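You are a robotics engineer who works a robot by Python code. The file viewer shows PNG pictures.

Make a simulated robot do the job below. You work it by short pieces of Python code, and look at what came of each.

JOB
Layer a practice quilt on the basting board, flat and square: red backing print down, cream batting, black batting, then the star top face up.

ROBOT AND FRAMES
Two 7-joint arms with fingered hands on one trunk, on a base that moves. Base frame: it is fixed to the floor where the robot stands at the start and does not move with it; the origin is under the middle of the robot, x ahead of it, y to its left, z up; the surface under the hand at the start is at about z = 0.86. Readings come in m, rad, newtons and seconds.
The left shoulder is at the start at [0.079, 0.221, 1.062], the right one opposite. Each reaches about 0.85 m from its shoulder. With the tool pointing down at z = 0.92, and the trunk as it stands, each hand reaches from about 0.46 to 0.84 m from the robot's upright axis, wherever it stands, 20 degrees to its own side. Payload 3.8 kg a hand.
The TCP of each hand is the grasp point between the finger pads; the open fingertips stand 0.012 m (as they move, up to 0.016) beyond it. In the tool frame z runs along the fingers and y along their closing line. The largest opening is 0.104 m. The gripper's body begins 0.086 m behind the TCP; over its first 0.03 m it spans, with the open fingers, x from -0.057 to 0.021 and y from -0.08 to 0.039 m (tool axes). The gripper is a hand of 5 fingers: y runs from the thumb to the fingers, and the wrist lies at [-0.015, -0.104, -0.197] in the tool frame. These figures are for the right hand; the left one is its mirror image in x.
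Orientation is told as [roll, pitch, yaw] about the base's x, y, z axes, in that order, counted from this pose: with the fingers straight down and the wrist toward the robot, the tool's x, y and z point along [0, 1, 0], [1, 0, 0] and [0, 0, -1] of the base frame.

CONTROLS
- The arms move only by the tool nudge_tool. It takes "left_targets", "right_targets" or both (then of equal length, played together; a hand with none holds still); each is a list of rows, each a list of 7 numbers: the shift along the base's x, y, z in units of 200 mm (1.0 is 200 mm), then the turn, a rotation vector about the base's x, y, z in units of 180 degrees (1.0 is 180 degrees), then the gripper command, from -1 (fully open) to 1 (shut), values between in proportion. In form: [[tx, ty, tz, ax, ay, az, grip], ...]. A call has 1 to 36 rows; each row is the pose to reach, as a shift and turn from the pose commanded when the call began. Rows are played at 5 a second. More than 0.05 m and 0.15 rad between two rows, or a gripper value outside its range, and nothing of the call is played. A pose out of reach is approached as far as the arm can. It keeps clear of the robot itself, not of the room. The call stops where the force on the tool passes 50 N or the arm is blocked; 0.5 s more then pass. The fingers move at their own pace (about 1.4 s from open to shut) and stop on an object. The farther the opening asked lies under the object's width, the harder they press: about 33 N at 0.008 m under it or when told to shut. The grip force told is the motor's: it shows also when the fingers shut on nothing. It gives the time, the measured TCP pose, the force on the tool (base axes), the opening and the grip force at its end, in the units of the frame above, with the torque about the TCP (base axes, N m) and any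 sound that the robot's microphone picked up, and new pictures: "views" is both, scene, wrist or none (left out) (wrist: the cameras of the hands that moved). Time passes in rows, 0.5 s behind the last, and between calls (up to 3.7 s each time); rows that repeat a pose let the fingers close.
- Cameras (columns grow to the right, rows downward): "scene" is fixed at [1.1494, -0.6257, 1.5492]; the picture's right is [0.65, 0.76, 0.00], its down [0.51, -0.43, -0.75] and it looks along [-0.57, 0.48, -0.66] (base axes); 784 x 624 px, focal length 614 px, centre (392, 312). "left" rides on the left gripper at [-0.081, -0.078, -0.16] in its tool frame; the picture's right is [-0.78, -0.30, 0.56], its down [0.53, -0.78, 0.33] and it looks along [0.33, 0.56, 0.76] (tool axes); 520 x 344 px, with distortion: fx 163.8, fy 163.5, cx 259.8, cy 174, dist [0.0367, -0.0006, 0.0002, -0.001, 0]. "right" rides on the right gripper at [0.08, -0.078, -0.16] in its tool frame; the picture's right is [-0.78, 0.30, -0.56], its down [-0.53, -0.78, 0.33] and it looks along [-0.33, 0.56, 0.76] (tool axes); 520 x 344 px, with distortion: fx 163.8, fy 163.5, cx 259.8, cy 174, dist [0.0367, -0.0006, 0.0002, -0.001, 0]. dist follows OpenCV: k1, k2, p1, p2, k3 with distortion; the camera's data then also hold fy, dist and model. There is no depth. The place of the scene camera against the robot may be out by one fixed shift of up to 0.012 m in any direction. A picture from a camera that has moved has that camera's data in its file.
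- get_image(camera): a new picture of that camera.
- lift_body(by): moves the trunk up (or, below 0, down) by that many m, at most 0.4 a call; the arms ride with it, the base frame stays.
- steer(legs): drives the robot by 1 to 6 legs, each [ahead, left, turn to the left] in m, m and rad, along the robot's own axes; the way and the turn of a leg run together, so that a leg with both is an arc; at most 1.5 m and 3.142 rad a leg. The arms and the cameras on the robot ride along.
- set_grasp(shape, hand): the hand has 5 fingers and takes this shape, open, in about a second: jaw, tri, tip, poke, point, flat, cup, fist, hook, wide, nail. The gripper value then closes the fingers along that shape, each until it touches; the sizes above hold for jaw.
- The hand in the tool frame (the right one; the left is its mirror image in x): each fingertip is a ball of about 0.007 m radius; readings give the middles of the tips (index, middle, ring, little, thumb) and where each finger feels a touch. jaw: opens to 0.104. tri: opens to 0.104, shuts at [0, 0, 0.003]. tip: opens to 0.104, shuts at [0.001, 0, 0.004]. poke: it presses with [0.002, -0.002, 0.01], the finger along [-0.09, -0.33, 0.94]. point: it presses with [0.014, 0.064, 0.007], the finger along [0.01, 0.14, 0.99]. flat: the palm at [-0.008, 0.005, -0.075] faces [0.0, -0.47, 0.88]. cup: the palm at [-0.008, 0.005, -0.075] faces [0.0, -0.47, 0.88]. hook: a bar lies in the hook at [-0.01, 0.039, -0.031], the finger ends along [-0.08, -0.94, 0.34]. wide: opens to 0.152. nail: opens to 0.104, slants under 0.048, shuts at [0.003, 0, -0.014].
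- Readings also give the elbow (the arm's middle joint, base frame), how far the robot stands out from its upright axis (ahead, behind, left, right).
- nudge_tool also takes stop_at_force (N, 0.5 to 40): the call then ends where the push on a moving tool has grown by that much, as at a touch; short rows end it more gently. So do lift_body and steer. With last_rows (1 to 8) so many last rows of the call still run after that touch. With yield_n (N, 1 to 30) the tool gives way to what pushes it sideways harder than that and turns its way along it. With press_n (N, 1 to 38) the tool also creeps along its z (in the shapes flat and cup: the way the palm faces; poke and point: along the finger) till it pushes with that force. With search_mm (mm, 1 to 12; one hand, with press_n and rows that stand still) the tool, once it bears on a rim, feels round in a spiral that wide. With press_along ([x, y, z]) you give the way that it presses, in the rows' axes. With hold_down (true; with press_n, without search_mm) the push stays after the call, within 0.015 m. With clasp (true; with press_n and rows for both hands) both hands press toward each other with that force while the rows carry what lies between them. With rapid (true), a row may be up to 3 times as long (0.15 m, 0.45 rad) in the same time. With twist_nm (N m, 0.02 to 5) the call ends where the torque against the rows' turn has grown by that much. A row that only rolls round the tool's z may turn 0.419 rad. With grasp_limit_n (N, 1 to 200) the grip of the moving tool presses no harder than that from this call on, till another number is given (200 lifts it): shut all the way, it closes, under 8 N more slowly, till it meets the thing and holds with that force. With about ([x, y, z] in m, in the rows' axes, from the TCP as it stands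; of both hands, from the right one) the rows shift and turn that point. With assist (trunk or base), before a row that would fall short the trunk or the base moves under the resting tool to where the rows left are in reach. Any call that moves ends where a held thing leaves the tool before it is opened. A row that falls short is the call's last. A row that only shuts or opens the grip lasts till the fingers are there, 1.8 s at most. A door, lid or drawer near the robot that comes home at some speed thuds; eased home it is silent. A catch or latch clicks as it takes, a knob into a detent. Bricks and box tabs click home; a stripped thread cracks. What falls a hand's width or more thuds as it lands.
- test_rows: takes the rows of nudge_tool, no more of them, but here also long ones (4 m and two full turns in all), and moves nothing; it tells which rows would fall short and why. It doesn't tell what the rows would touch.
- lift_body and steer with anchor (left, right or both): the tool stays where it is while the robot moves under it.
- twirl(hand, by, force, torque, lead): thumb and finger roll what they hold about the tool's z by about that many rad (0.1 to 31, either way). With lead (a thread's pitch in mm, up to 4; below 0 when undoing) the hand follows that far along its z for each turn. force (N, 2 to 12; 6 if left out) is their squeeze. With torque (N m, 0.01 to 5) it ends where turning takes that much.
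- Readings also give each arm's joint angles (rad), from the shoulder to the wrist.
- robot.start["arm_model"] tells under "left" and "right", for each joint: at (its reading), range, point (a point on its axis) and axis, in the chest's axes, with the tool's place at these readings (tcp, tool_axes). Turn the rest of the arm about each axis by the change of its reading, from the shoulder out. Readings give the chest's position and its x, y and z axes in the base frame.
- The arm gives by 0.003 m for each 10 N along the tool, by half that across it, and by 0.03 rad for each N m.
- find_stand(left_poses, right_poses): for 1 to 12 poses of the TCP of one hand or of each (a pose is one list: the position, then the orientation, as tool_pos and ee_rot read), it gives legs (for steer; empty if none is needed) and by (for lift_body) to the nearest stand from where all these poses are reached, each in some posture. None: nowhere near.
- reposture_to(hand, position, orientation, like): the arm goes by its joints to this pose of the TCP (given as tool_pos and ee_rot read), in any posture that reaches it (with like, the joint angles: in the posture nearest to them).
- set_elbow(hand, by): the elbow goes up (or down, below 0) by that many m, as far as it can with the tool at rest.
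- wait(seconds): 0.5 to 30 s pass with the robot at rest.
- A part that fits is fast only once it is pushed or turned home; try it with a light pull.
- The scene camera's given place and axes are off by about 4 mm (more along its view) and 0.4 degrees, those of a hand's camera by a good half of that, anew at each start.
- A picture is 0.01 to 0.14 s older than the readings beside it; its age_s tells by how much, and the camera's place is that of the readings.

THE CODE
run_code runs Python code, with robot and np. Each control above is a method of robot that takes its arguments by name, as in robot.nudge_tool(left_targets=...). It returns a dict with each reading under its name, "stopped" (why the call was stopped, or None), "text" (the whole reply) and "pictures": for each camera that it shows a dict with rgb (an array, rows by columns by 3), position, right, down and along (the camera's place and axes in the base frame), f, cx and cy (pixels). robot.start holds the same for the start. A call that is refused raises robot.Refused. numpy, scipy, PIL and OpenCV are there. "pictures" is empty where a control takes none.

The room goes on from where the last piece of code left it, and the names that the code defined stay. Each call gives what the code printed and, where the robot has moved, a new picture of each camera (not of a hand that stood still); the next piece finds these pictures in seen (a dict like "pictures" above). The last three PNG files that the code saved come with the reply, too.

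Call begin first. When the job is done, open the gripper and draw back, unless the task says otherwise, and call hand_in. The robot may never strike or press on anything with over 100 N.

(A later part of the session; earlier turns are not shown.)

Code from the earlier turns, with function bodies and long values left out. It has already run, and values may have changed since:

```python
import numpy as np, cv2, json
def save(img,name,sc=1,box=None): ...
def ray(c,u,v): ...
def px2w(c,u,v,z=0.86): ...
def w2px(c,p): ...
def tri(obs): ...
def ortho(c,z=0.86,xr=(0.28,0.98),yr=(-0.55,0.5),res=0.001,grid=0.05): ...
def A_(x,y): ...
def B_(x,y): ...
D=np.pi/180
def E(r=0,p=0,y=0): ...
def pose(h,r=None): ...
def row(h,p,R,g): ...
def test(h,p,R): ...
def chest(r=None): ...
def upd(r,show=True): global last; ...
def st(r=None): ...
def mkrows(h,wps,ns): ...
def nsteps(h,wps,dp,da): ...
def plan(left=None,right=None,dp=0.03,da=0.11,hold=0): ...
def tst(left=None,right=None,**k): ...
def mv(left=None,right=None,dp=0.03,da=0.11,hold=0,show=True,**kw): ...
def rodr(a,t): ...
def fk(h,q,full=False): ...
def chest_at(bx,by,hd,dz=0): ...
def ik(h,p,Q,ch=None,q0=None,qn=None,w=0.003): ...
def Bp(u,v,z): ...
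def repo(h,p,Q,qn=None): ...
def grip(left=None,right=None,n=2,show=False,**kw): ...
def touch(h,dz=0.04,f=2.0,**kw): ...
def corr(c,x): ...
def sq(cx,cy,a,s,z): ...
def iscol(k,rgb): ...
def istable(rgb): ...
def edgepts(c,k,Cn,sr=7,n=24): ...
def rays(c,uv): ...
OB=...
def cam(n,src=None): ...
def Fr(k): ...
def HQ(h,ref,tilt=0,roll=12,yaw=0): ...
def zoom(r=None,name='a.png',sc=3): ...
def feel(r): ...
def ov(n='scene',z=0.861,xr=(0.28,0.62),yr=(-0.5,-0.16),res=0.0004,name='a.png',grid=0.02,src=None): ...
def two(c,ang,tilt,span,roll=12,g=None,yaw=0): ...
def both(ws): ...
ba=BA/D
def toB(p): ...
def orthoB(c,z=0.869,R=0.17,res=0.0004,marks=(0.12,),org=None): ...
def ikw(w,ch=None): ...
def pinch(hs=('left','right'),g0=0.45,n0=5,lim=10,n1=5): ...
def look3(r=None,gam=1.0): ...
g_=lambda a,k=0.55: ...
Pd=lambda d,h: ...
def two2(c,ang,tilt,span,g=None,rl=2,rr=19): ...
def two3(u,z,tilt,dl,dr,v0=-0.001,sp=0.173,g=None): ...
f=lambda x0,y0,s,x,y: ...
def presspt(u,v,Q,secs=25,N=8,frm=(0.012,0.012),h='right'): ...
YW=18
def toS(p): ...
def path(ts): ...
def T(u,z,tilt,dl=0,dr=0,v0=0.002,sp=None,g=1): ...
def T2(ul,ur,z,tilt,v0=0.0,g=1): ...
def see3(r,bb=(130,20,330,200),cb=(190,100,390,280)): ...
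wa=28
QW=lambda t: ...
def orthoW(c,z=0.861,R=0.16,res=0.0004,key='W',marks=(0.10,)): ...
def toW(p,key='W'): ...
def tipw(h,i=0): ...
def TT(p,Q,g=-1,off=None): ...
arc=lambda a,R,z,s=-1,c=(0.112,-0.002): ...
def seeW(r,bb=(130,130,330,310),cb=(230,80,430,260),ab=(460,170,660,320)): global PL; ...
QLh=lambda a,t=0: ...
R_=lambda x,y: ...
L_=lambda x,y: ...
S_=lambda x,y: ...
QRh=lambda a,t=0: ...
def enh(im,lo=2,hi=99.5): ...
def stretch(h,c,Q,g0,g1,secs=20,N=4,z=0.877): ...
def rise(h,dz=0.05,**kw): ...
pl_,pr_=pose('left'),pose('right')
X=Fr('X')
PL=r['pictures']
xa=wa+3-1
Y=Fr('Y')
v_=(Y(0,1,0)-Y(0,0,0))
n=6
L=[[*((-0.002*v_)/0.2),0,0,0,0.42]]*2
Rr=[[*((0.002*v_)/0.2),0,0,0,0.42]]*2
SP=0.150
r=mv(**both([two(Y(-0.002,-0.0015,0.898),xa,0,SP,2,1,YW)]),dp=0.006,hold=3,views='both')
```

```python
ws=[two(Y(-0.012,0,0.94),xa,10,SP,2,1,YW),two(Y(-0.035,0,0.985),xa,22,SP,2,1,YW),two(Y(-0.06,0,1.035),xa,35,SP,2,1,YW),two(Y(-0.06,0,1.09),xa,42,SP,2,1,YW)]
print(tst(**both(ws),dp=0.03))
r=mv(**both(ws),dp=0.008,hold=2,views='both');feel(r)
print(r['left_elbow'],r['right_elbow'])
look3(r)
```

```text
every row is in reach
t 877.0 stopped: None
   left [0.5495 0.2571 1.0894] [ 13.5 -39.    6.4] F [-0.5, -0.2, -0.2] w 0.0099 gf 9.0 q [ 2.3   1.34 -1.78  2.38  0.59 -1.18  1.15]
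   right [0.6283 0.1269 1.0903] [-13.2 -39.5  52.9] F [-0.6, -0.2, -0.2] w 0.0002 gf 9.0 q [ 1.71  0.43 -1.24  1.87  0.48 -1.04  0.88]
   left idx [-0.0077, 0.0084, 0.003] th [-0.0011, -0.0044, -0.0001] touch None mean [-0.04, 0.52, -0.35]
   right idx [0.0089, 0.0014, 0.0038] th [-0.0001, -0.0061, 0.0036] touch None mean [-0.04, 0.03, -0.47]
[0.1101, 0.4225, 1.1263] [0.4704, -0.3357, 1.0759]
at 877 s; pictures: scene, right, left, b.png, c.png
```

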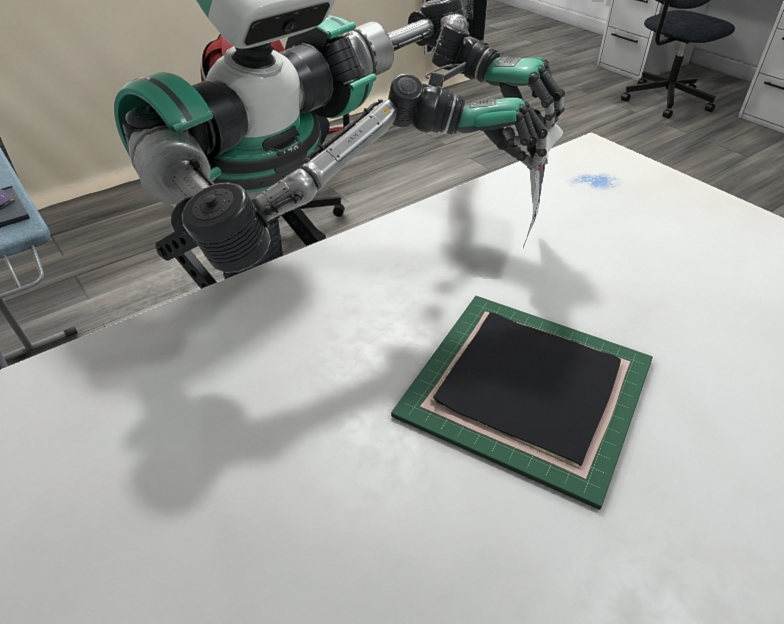

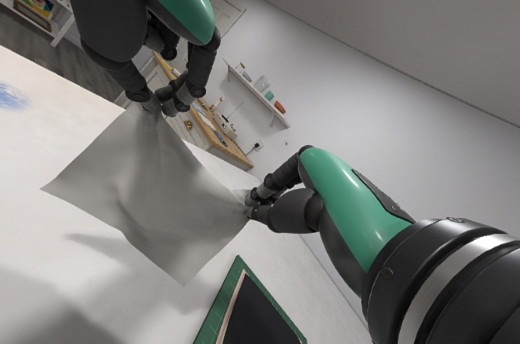

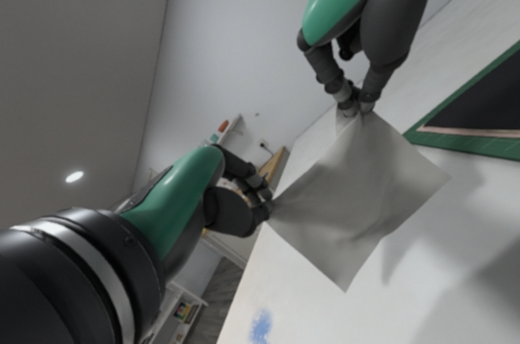

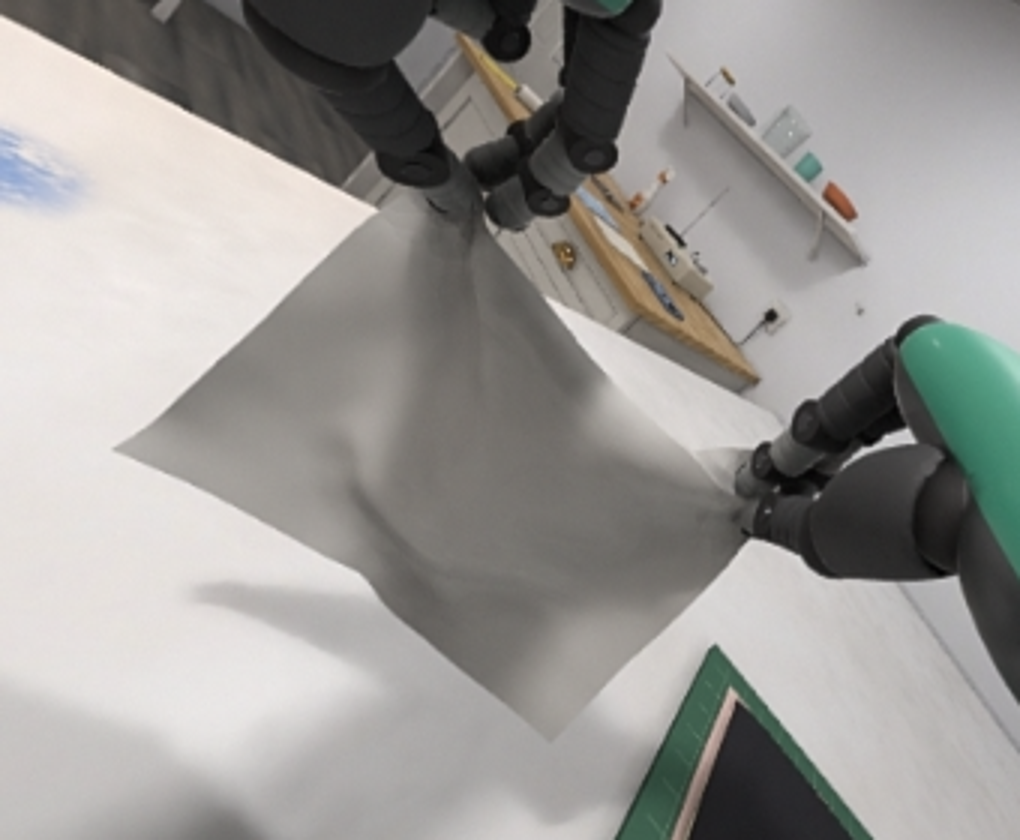

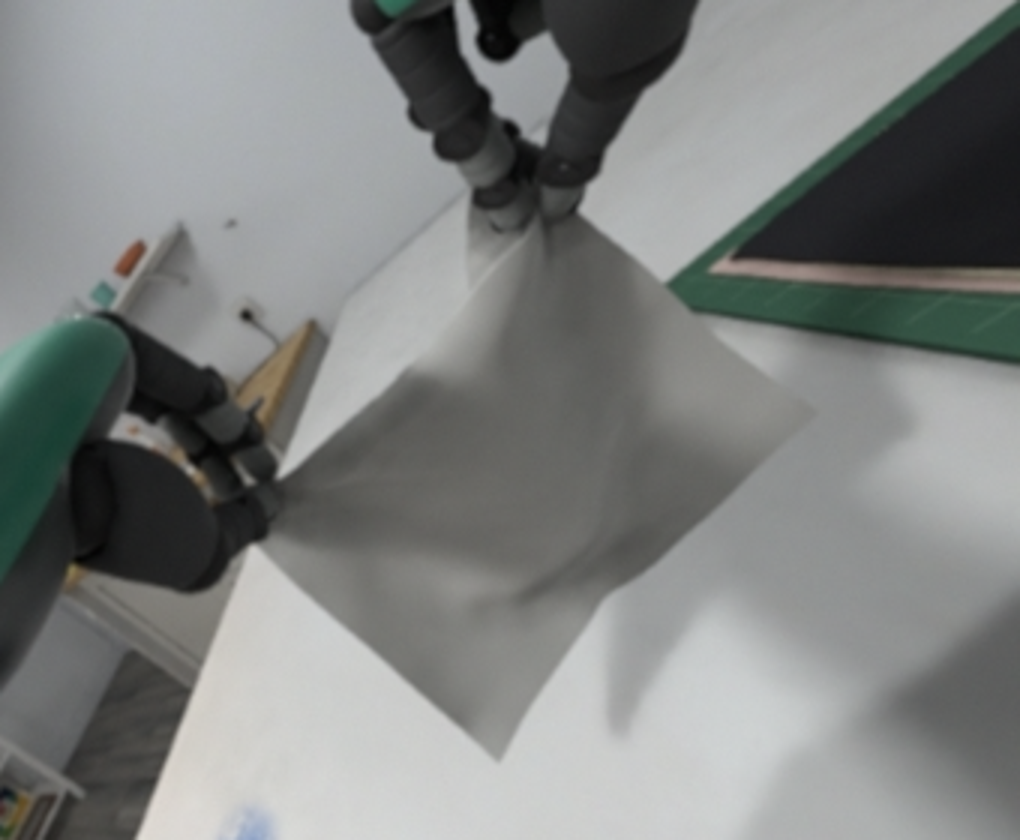

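```python
p0=Y(-0.06,0,1.09);p1=Bp(0.105,0,1.085)
def path(ts): return [two(p0+(p1-p0)*t+[0,0,0.008*np.sin(np.pi*t)],xa+(ba-xa)*t,42+5*t,SP,2,1,YW) for t in ts]
print(tst(**both(path(np.linspace(0.1,1,10))),dp=0.04))
r=mv(**both(path(np.linspace(0.1,0.5,5))),dp=0.009,hold=0,show=False)
if not r['stopped']:
    r=mv(**both(path(np.linspace(0.6,1,5))),dp=0.009,hold=4,views='both');feel(r)
look3(r)
```

```text
every row is in reach
t 889.1 stopped: None
   left [0.8981 0.0391 1.0851] [ 16.4 -44.1  -5.6] F [0.4, -1.0, 0.6] w 0.0099 gf 8.9 q [ 1.96 -0.12 -1.75  0.55  0.56 -0.6   1.09]
   right [ 0.9486 -0.1018  1.0862] [-16.2 -43.9  45.4] F [-0.3, 0.9, 0.3] w 0.0002 gf 9.1 q [ 1.78  0.46 -1.24  0.74  1.61 -0.36 -0.48]
   left idx [-0.0077, 0.0084, 0.003] th [-0.0011, -0.0044, -0.0001] touch None mean [0.39, -0.07, 0.04]
   right idx [0.0089, 0.0014, 0.0038] th [-0.0001, -0.0061, 0.0036] touch None mean [0.47, 0.21, -0.2]
at 890 s; pictures: scene, right, left, b.png, c.png
```

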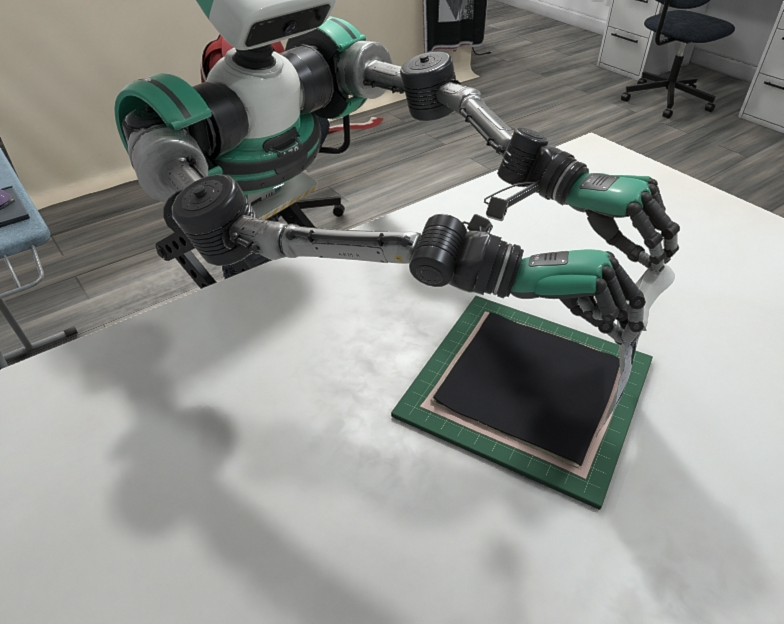

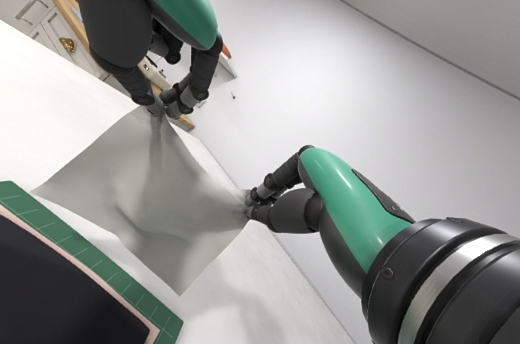

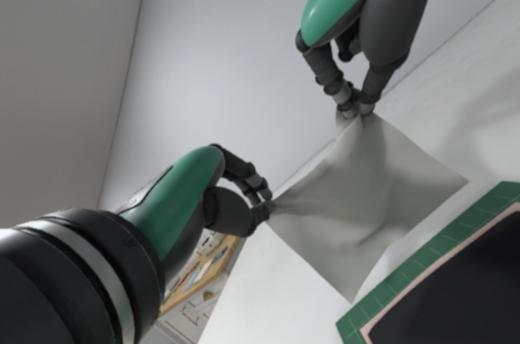

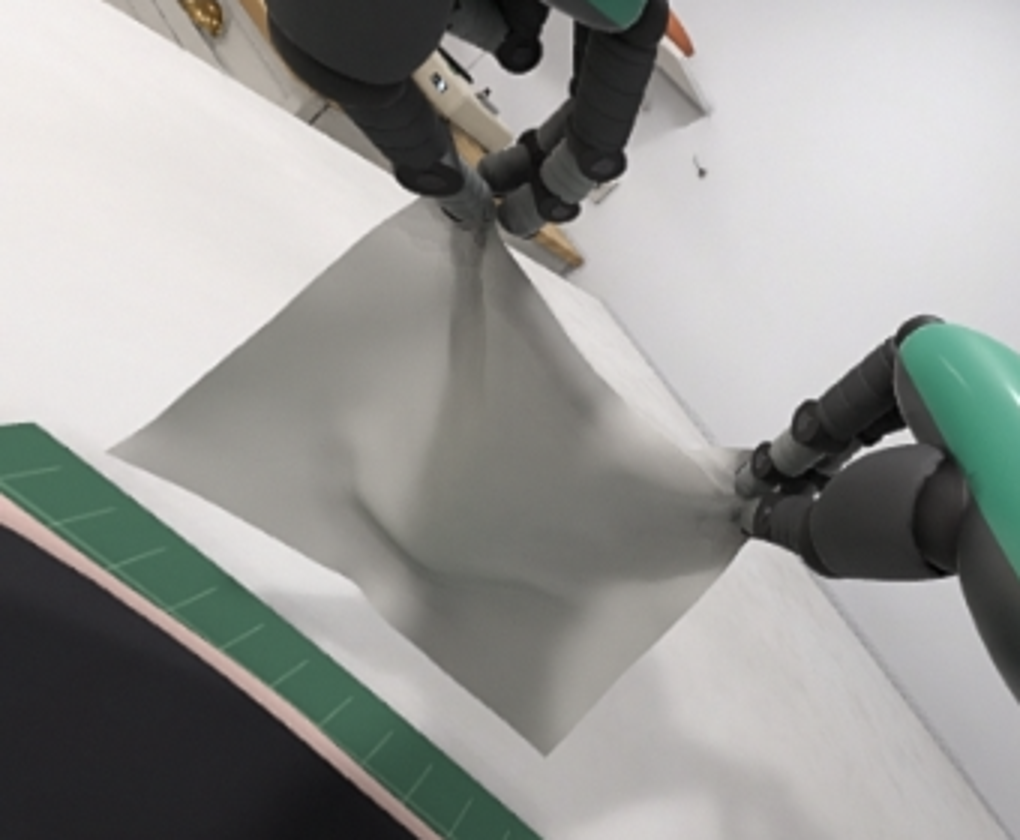

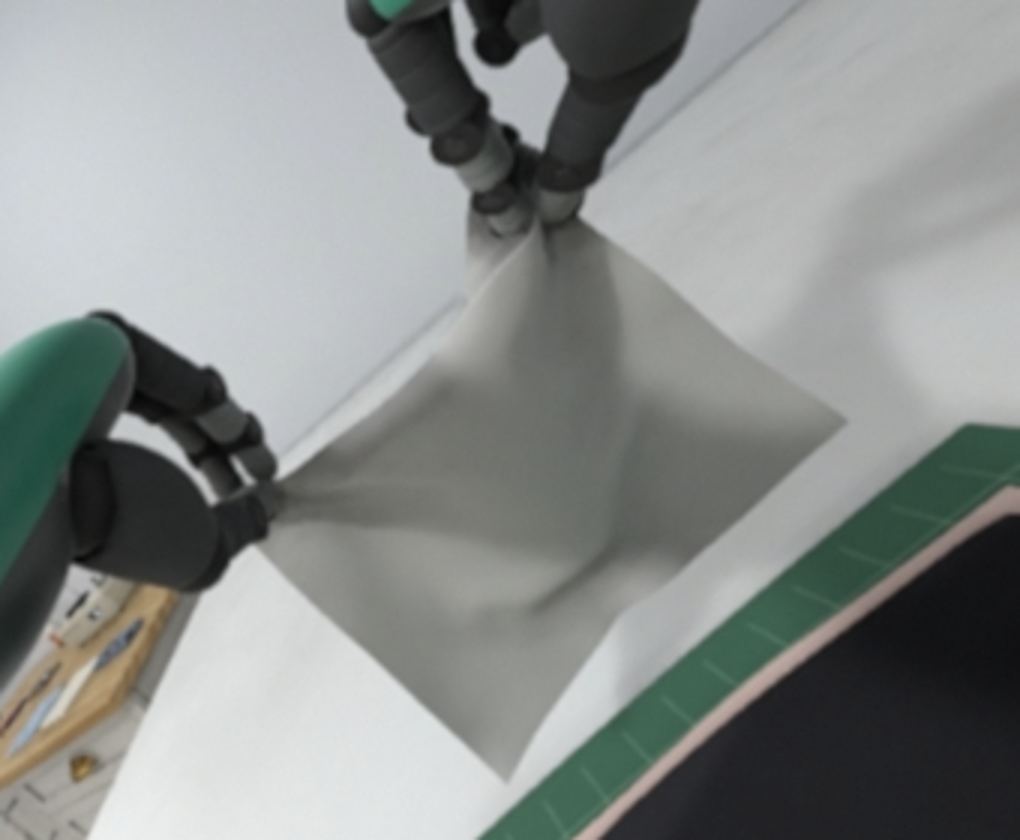

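```python
cr,cl,cs=cam('right'),cam('left'),cam('scene')
R_=lambda x,y:(cr,x/3,y/3+40);L_=lambda x,y:(cl,x/3+180,y/3+40)
for n,a,b in [('BL',(107,452),(507,785)),('BR',(547,757),(849,422)),('mid',(352,580),(620,612))]:
    p,e=tri([R_(*a),L_(*b)]);print(n,toB(p),np.round(e,4))
print(toB(pose('left')[0]),toB(pose('right')[0]))
save(seen['scene']['rgb'],'a.png',5,(540,230,720,450))
for u in (0.135,0.13,0.125,0.12):
    print(u,tst(**both([T(u,1.07,50,0,0,0),T(u,1.045,50,0,0,0)]),dp=0.01))
```

```text
BL [0.1092 0.0965 0.9195] [0.0007 0.0007]
BR [ 0.1275 -0.1057  0.9212] [0.0005 0.0005]
mid [0.127  0.0105 0.924 ] [0.0003 0.0003]
[0.1064 0.0756 1.0851] [ 0.1047 -0.0741  1.0862]
0.135 left hand would fall short: row 3, 4, 5, 6, 7 (row 3: the arm is stretched; short by 0.007 m and 0.017 rad; the last pose is in reach with the trunk moved by -0.05 m; with assist the robot looks for a place from which the rows are in reach)
0.13 left hand would fall short: row 4, 5, 6, 7 (row 4: the arm is stretched; short by 0.008 m and 0.017 rad; the last pose is in reach with the trunk moved by -0.05 m; with assist the robot looks for a place from which the rows are in reach)
0.125 every row is in reach
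0.12 every row is in reach
at 890 s; pictures: scene, a.png
```

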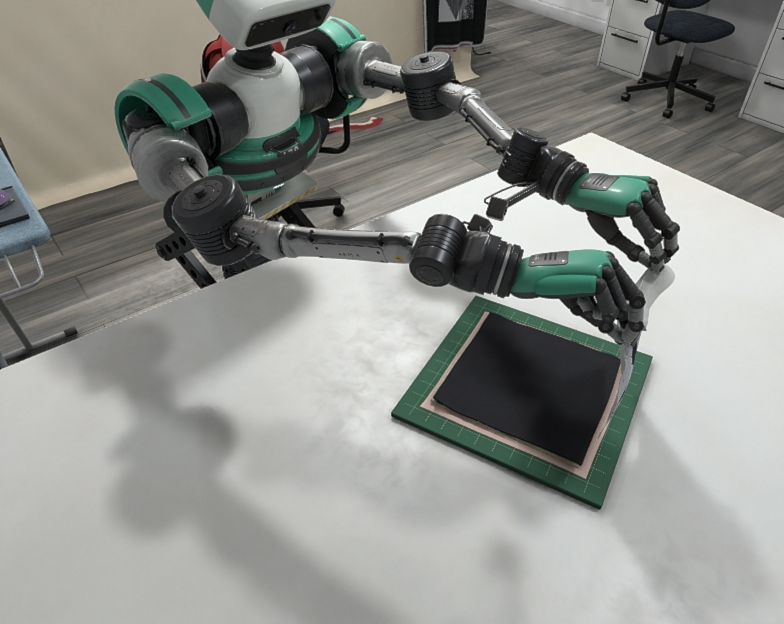

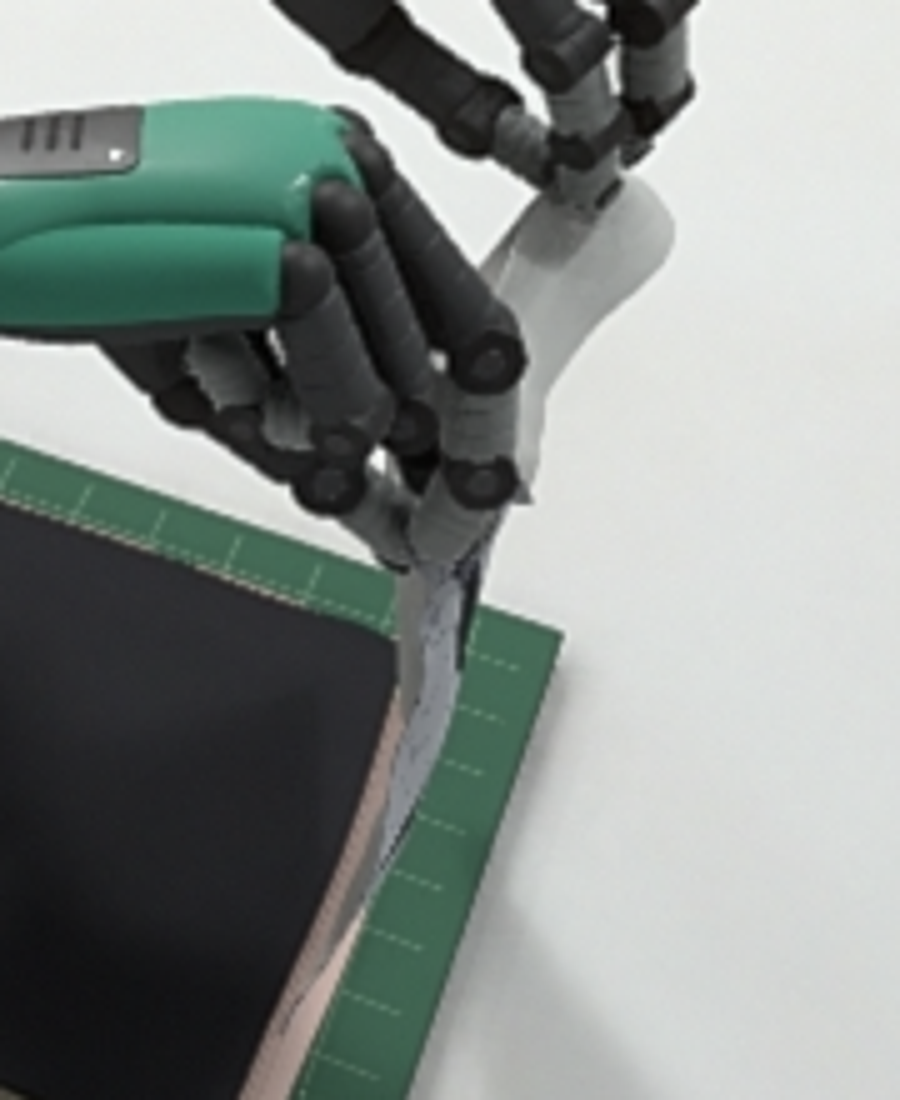

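```python
v0=0.0055
r=mv(**both([T2(0.124,0.116,1.06,49,v0)]),dp=0.005,hold=2,show=False)
r=mv(**both([T2(0.124,0.116,1.039,49,v0),T2(0.11,0.104,1.038,48,v0),T2(0.09,0.087,1.036,46,v0),T2(0.07,0.069,1.034,44,v0)]),dp=0.003,hold=2,views='both');feel(r)
print(toB(pose('left')[0]),toB(pose('right')[0]))
look3(r)
save(r['pictures']['scene']['rgb'],'a.png',4,(500,260,700,510))
```

```text
t 898.2 stopped: None
   left [0.8625 0.031  1.0338] [ 14.6 -41.7  -4.3] F [0.5, 0.3, 0.3] w 0.0099 gf 9.2 q [ 1.89  0.08 -1.67  0.96  0.37 -0.8   1.23]
   right [ 0.9156 -0.1101  1.0338] [-15.2 -41.7  44.3] F [0.2, -0.7, 0.4] w 0.0002 gf 9.1 q [ 1.72  0.65 -1.35  1.08  1.23 -0.32  0.01]
   left idx [-0.0077, 0.0084, 0.003] th [-0.0011, -0.0044, -0.0001] touch None mean [0.32, 0.13, -0.21]
   right idx [0.0089, 0.0014, 0.0038] th [-0.0001, -0.0061, 0.0036] touch None mean [-0.12, -0.21, -0.19]
[0.0702 0.0804 1.0338] [ 0.0708 -0.0704  1.0338]
at 898 s; pictures: scene, right, left, b.png, c.png, a.png
```

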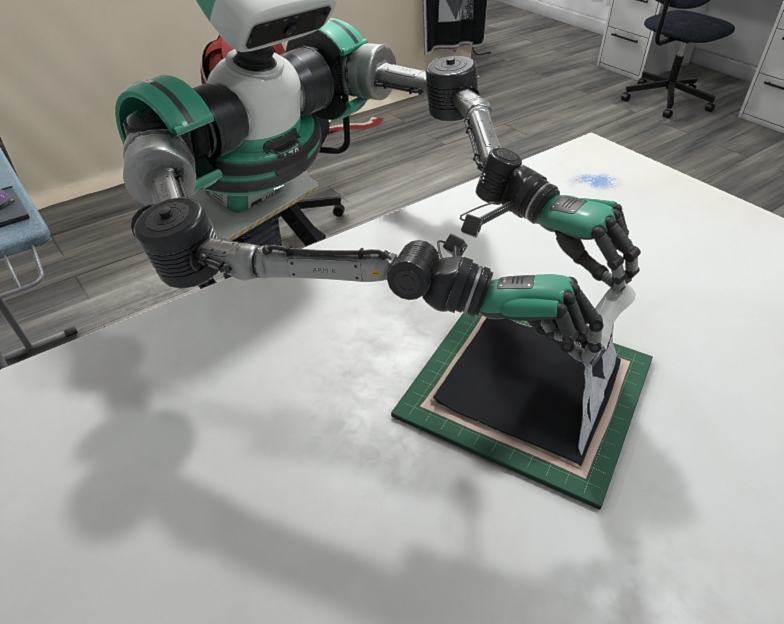

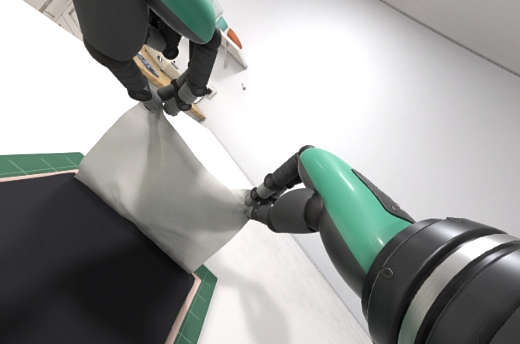

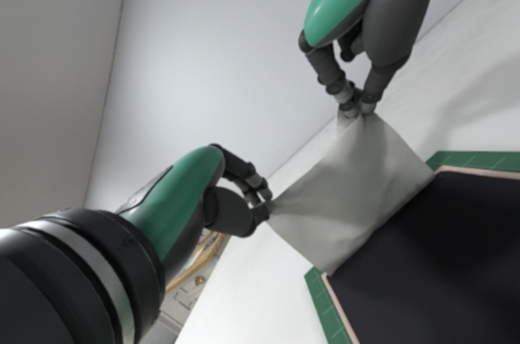

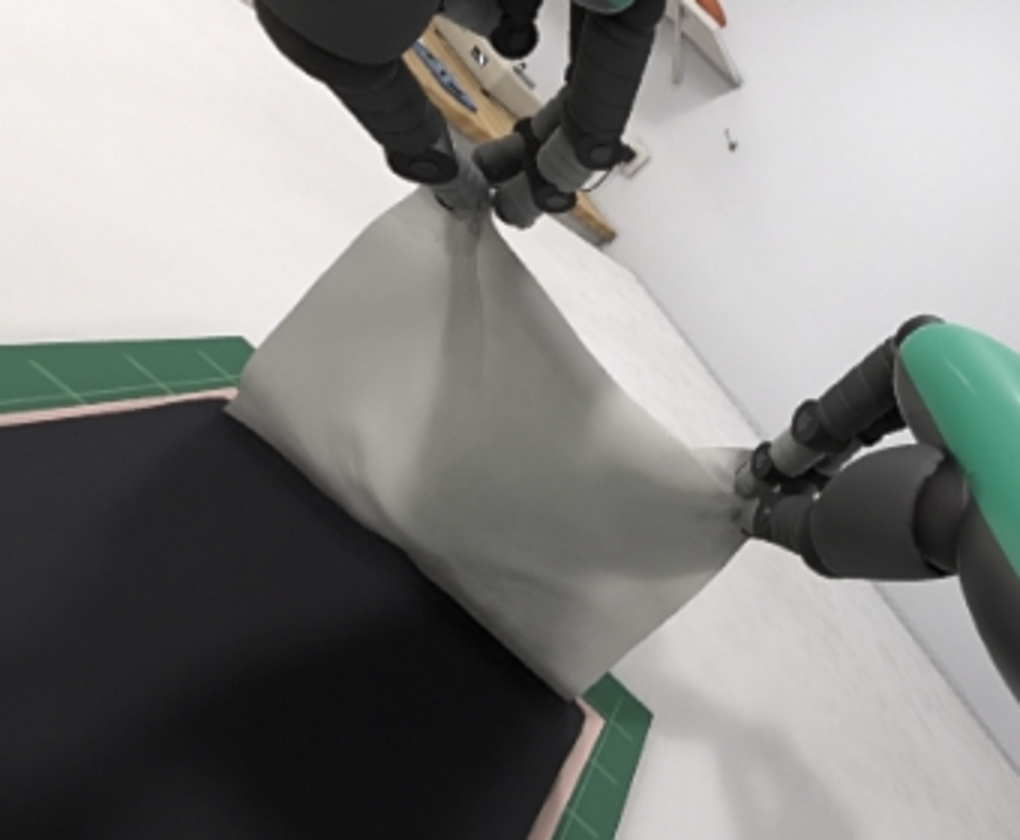

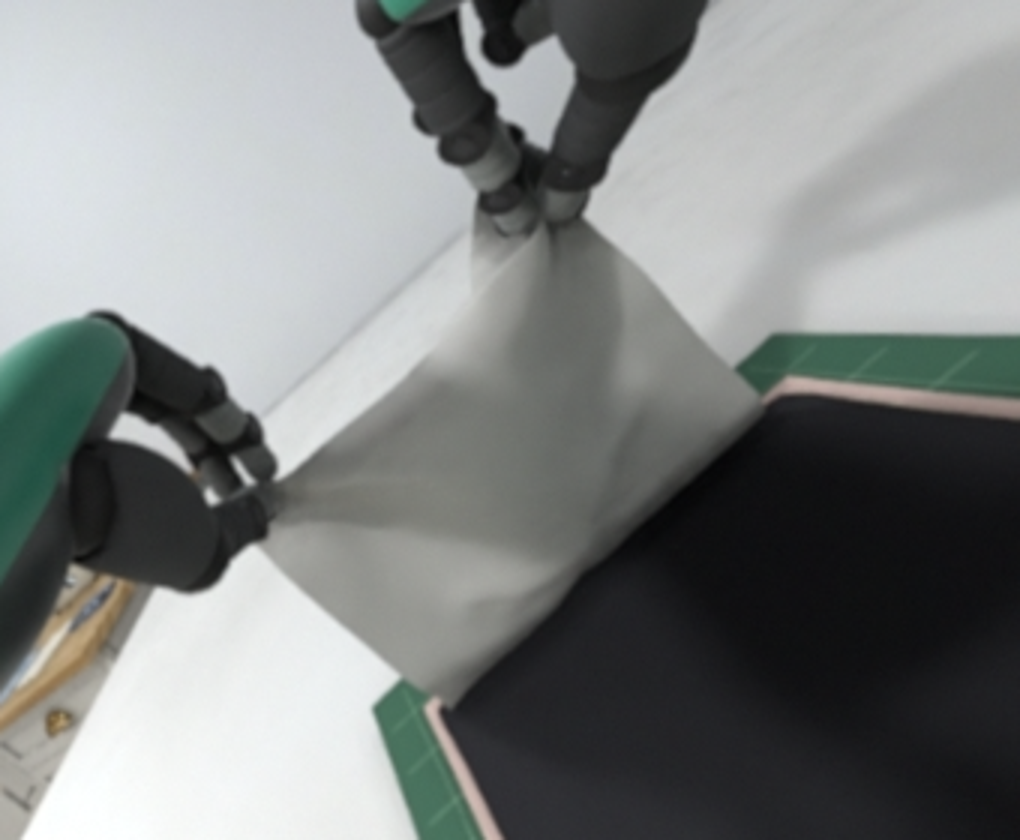

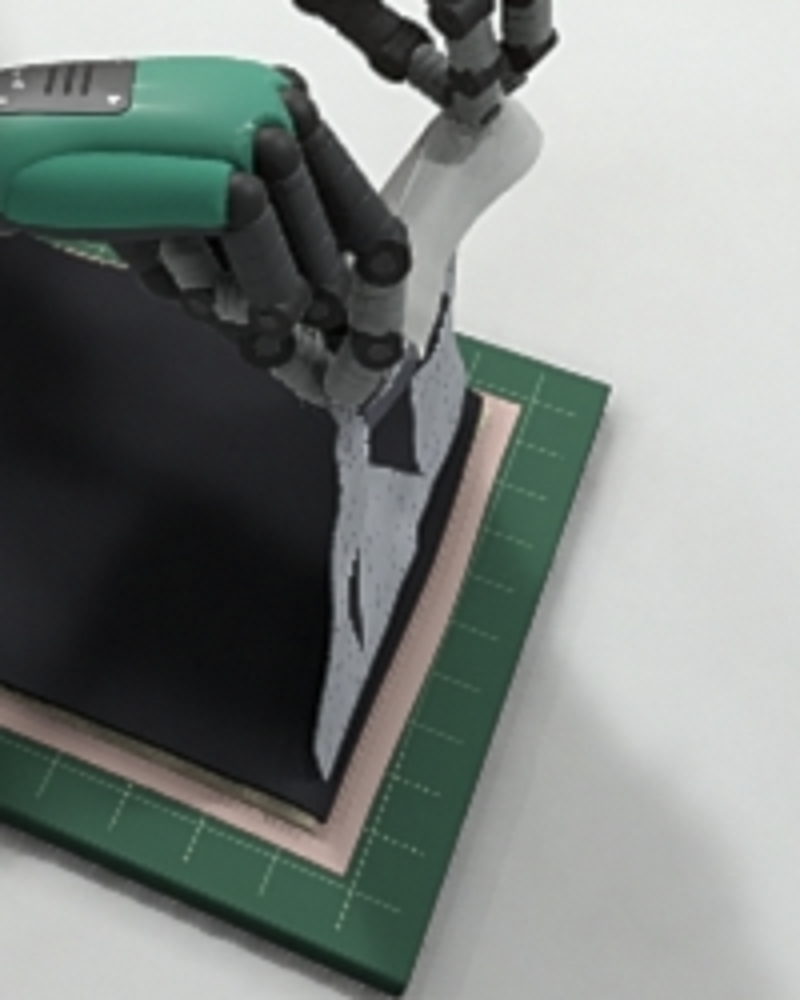

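```python
r=mv(**both([T2(0.052,0.051,1.025,42,v0),T2(0.034,0.033,1.013,40,v0),T2(0.018,0.017,0.997,37,v0)]),dp=0.003,hold=2,views='both');feel(r)
print(toB(pose('left')[0]),toB(pose('right')[0]))
save(r['pictures']['scene']['rgb'],'b.png',4,(500,260,700,510))
save(orthoB(cam('scene',r['pictures']),z=0.878,marks=(0.10,)),'a.png')
```

```text
t 903.9 stopped: None
   left [0.8126 0.0127 0.9967] [ 10.9 -34.7  -2.3] F [-1.0, -1.4, -0.3] w 0.0099 gf 8.9 q [ 1.87  0.18 -1.64  1.22  0.45 -0.97  1.22]
   right [ 0.8649 -0.129   0.9983] [-11.1 -34.9  42.4] F [-0.1, 0.4, 0.9] w 0.0002 gf 9.0 q [ 1.66  0.82 -1.34  1.35  1.12 -0.45  0.19]
   left idx [-0.0077, 0.0084, 0.003] th [-0.0011, -0.0044, -0.0001] touch None mean [-0.29, -0.17, -0.09]
   right idx [0.0089, 0.0014, 0.0038] th [-0.0001, -0.0061, 0.0036] touch None mean [-0.09, -0.31, -0.45]
[0.0171 0.0806 0.9967] [ 0.0167 -0.0704  0.9983]
at 904 s; pictures: scene, right, left, b.png, a.png
```

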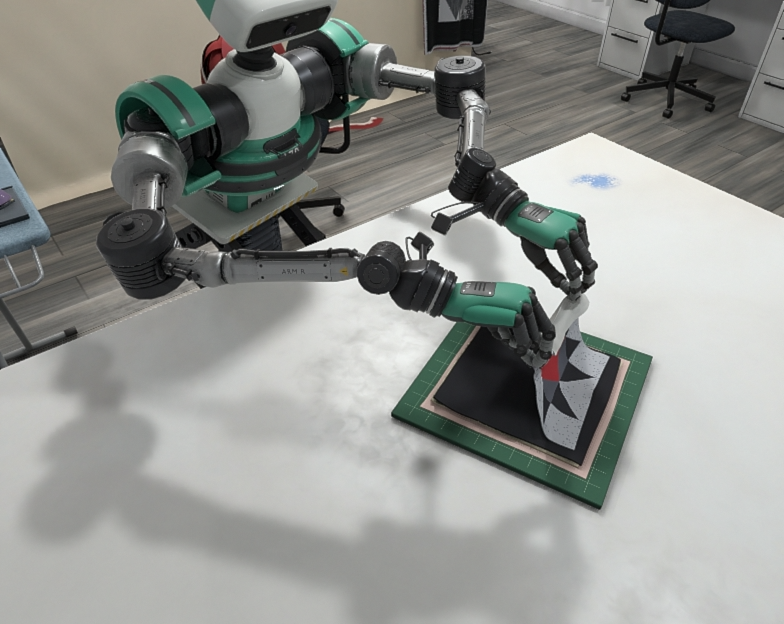

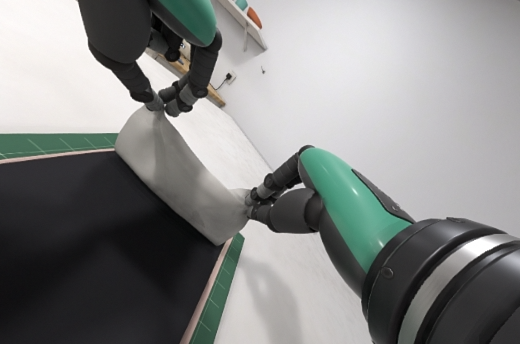

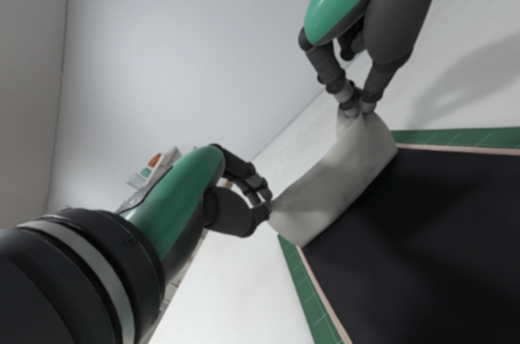

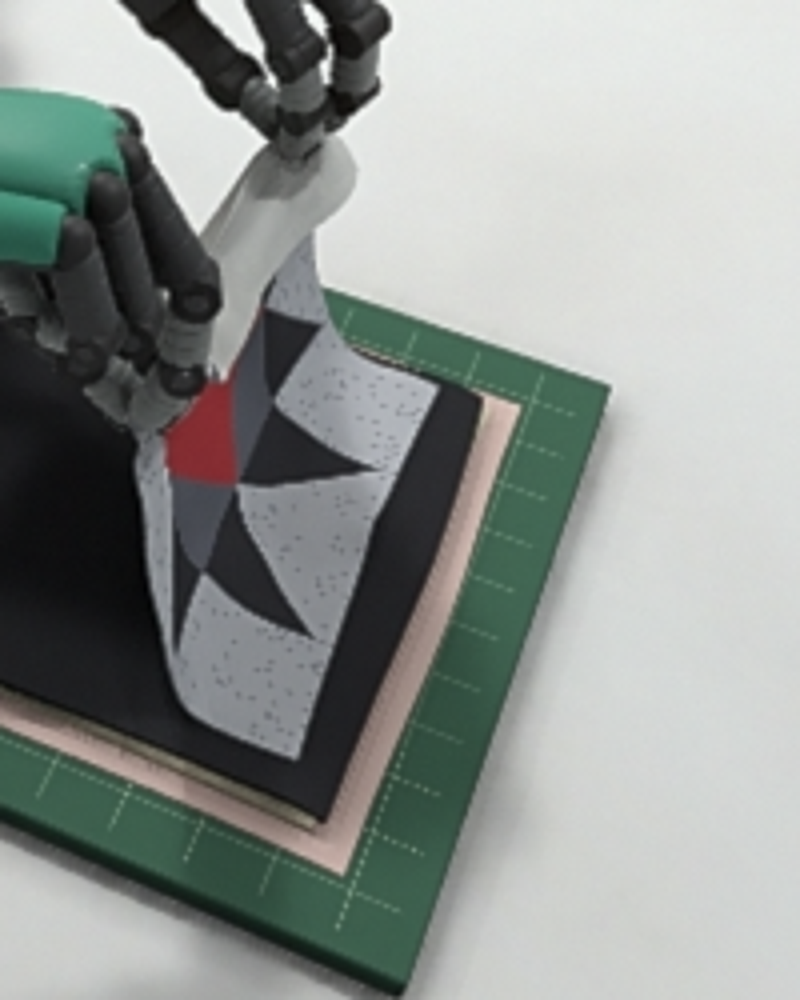

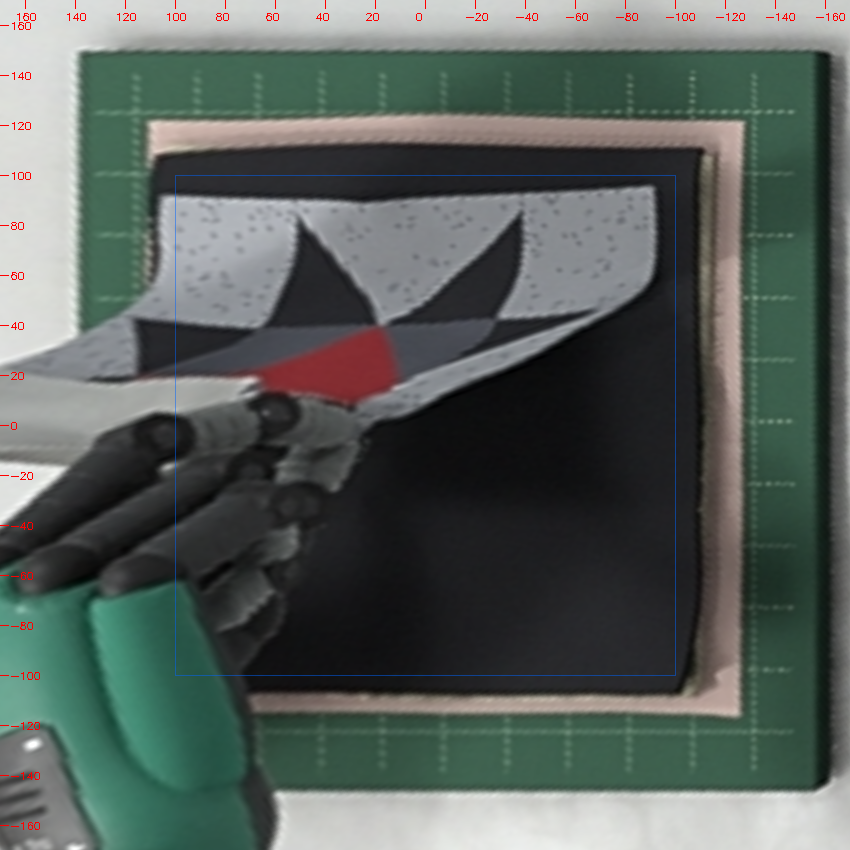

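```python
v0=0.0
r=mv(**both([T2(0.05,0.05,1.03,42,0.004),T2(0.085,0.083,1.058,46,0.002),T2(0.124,0.116,1.056,49,v0)]),dp=0.007,hold=3,show=False)
r=mv(**both([T2(0.124,0.116,1.039,49,v0),T2(0.11,0.105,1.037,48,v0),T2(0.083,0.080,1.033,45,v0),T2(0.065,0.061,1.024,42,v0),T2(0.047,0.043,1.012,40,v0),T2(0.031,0.027,0.997,37,v0)]),dp=0.004,hold=1,views='both');feel(r)
print(toB(pose('left')[0]),toB(pose('right')[0]))
save(r['pictures']['scene']['rgb'],'b.png',4,(500,260,700,510))
save(orthoB(cam('scene',r['pictures']),z=0.878,marks=(0.10,)),'a.png')
```

```text
t 916.1 stopped: None
   left [0.8269 0.0115 0.998 ] [ 10.9 -35.1  -3.2] F [-0.2, -0.3, -0.1] w 0.0099 gf 9.6 q [ 1.86  0.14 -1.65  1.12  0.46 -0.89  1.2 ]
   right [ 0.8779 -0.1307  0.9978] [-11.2 -35.2  41. ] F [-0.5, -0.2, 0.1] w 0.0002 gf 9.1 q [ 1.65  0.78 -1.33  1.28  1.1  -0.44  0.19]
   left idx [-0.0077, 0.0084, 0.003] th [-0.0011, -0.0044, -0.0001] touch None mean None
   right idx [0.0089, 0.0014, 0.0038] th [-0.0001, -0.0061, 0.0036] touch None mean None
[0.0301 0.0745 0.998 ] [ 0.0283 -0.0766  0.9978]
at 916 s; pictures: scene, right, left, b.png, a.png
```

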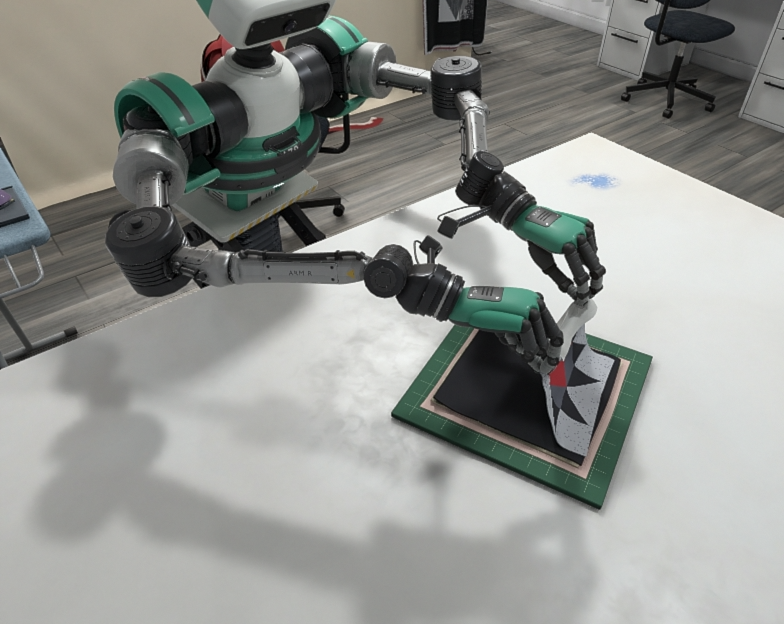

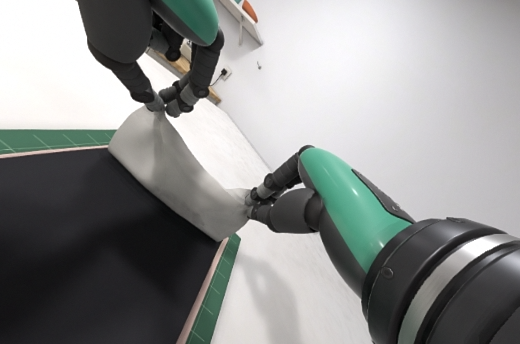

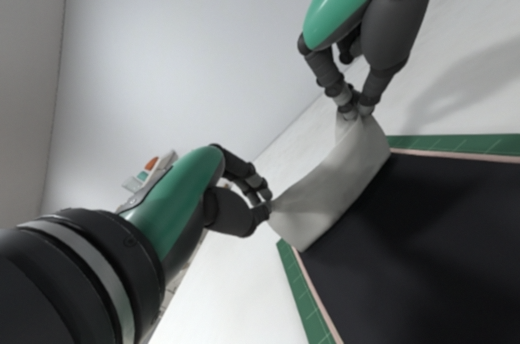

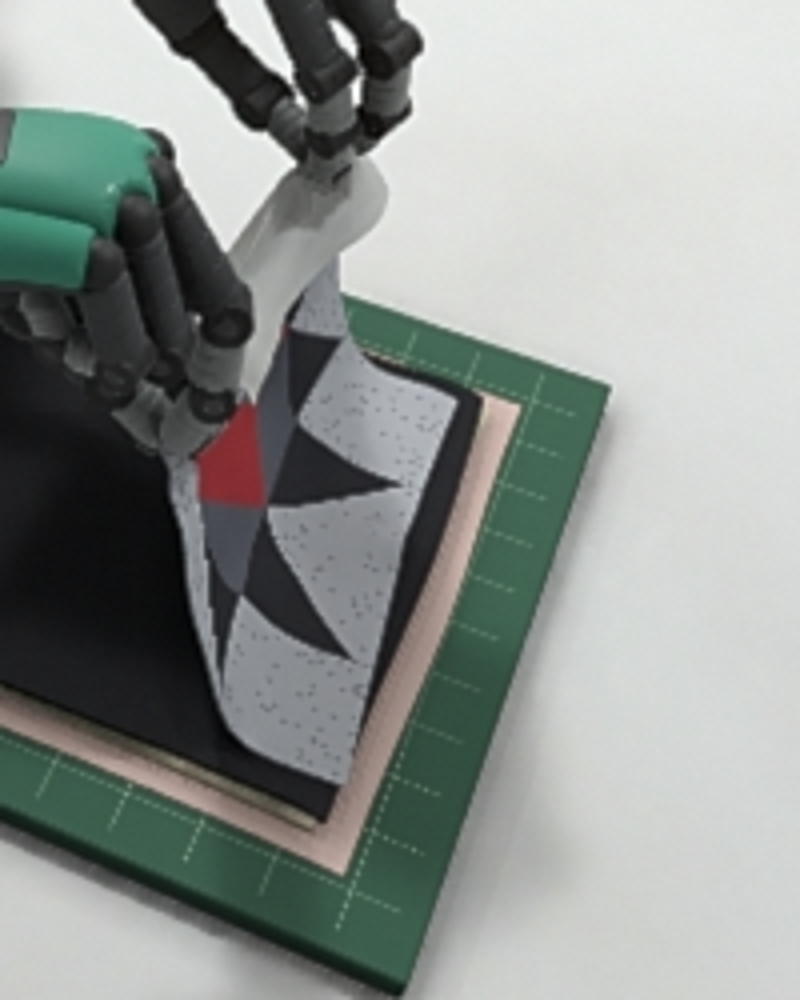

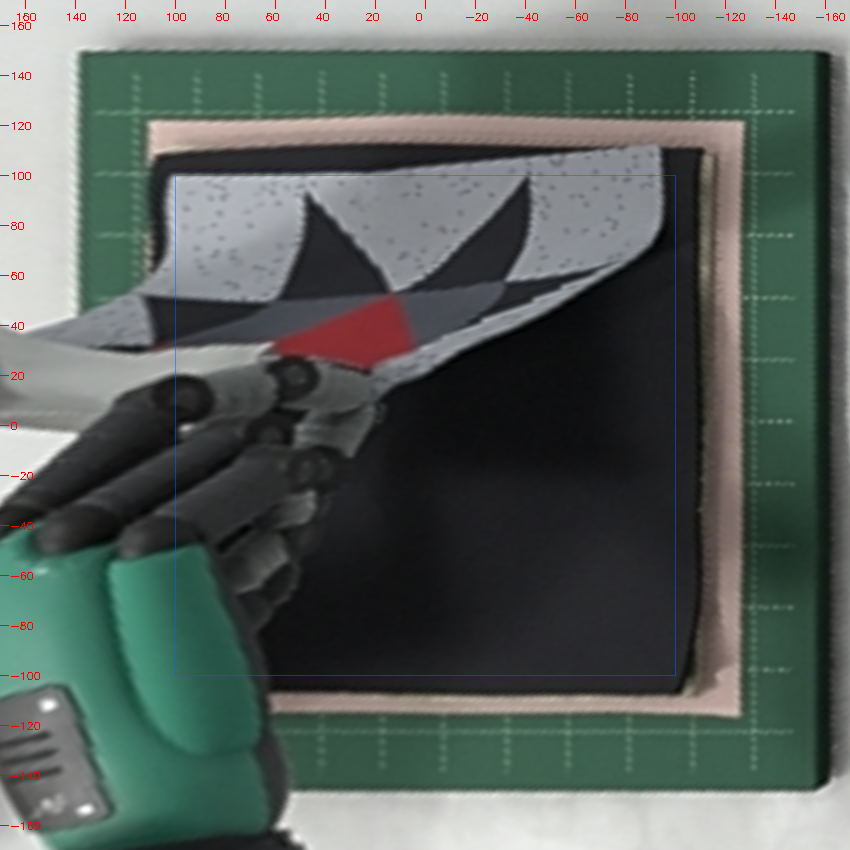

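```python
def T3(ul,ur,z,tilt,v0=0.0,g=1):
    sp=np.sqrt(SP**2-(ul-ur)**2)
    return (Bp(ul,v0+sp/2,z),HQ('left',ba,tilt,2,YW),g),(Bp(ur,v0-sp/2,z),HQ('right',ba,tilt,2,YW),g)
r=mv(**both([T3(0.008,-0.001,0.97,30,-0.001),T3(-0.012,-0.020,0.945,22,-0.001)]),dp=0.004,hold=1,views='both');feel(r)
print(toB(pose('left')[0]),toB(pose('right')[0]),r['right_elbow'])
save(r['pictures']['scene']['rgb'],'b.png',4,(450,260,700,510))
save(orthoB(cam('scene',r['pictures']),z=0.878,marks=(0.10,)),'a.png')
```

```text
t 920.6 stopped: None
   left [ 0.7868 -0.0029  0.9441] [  5.1 -20.9   1. ] F [-1.1, -0.6, -0.2] w 0.0098 gf 9.4 q [ 1.82  0.14 -1.61  1.16  0.71 -1.01  1.1 ]
   right [ 0.8319 -0.1457  0.9435] [ -5.2 -20.6  39.6] F [0.5, 0.0, -1.3] w 0.0002 gf 9.1 q [ 1.67  0.83 -1.39  1.35  1.32 -0.65  0.09]
   left idx [-0.0077, 0.0084, 0.003] th [-0.0011, -0.0044, -0.0001] touch None mean None
   right idx [0.0089, 0.0014, 0.0038] th [-0.0001, -0.0061, 0.0036] touch None mean None
[-0.0126  0.075   0.9441] [-0.02   -0.0746  0.9435] [0.4346, -0.4421, 1.0666]
at 921 s; pictures: scene, right, left, b.png, a.png
```

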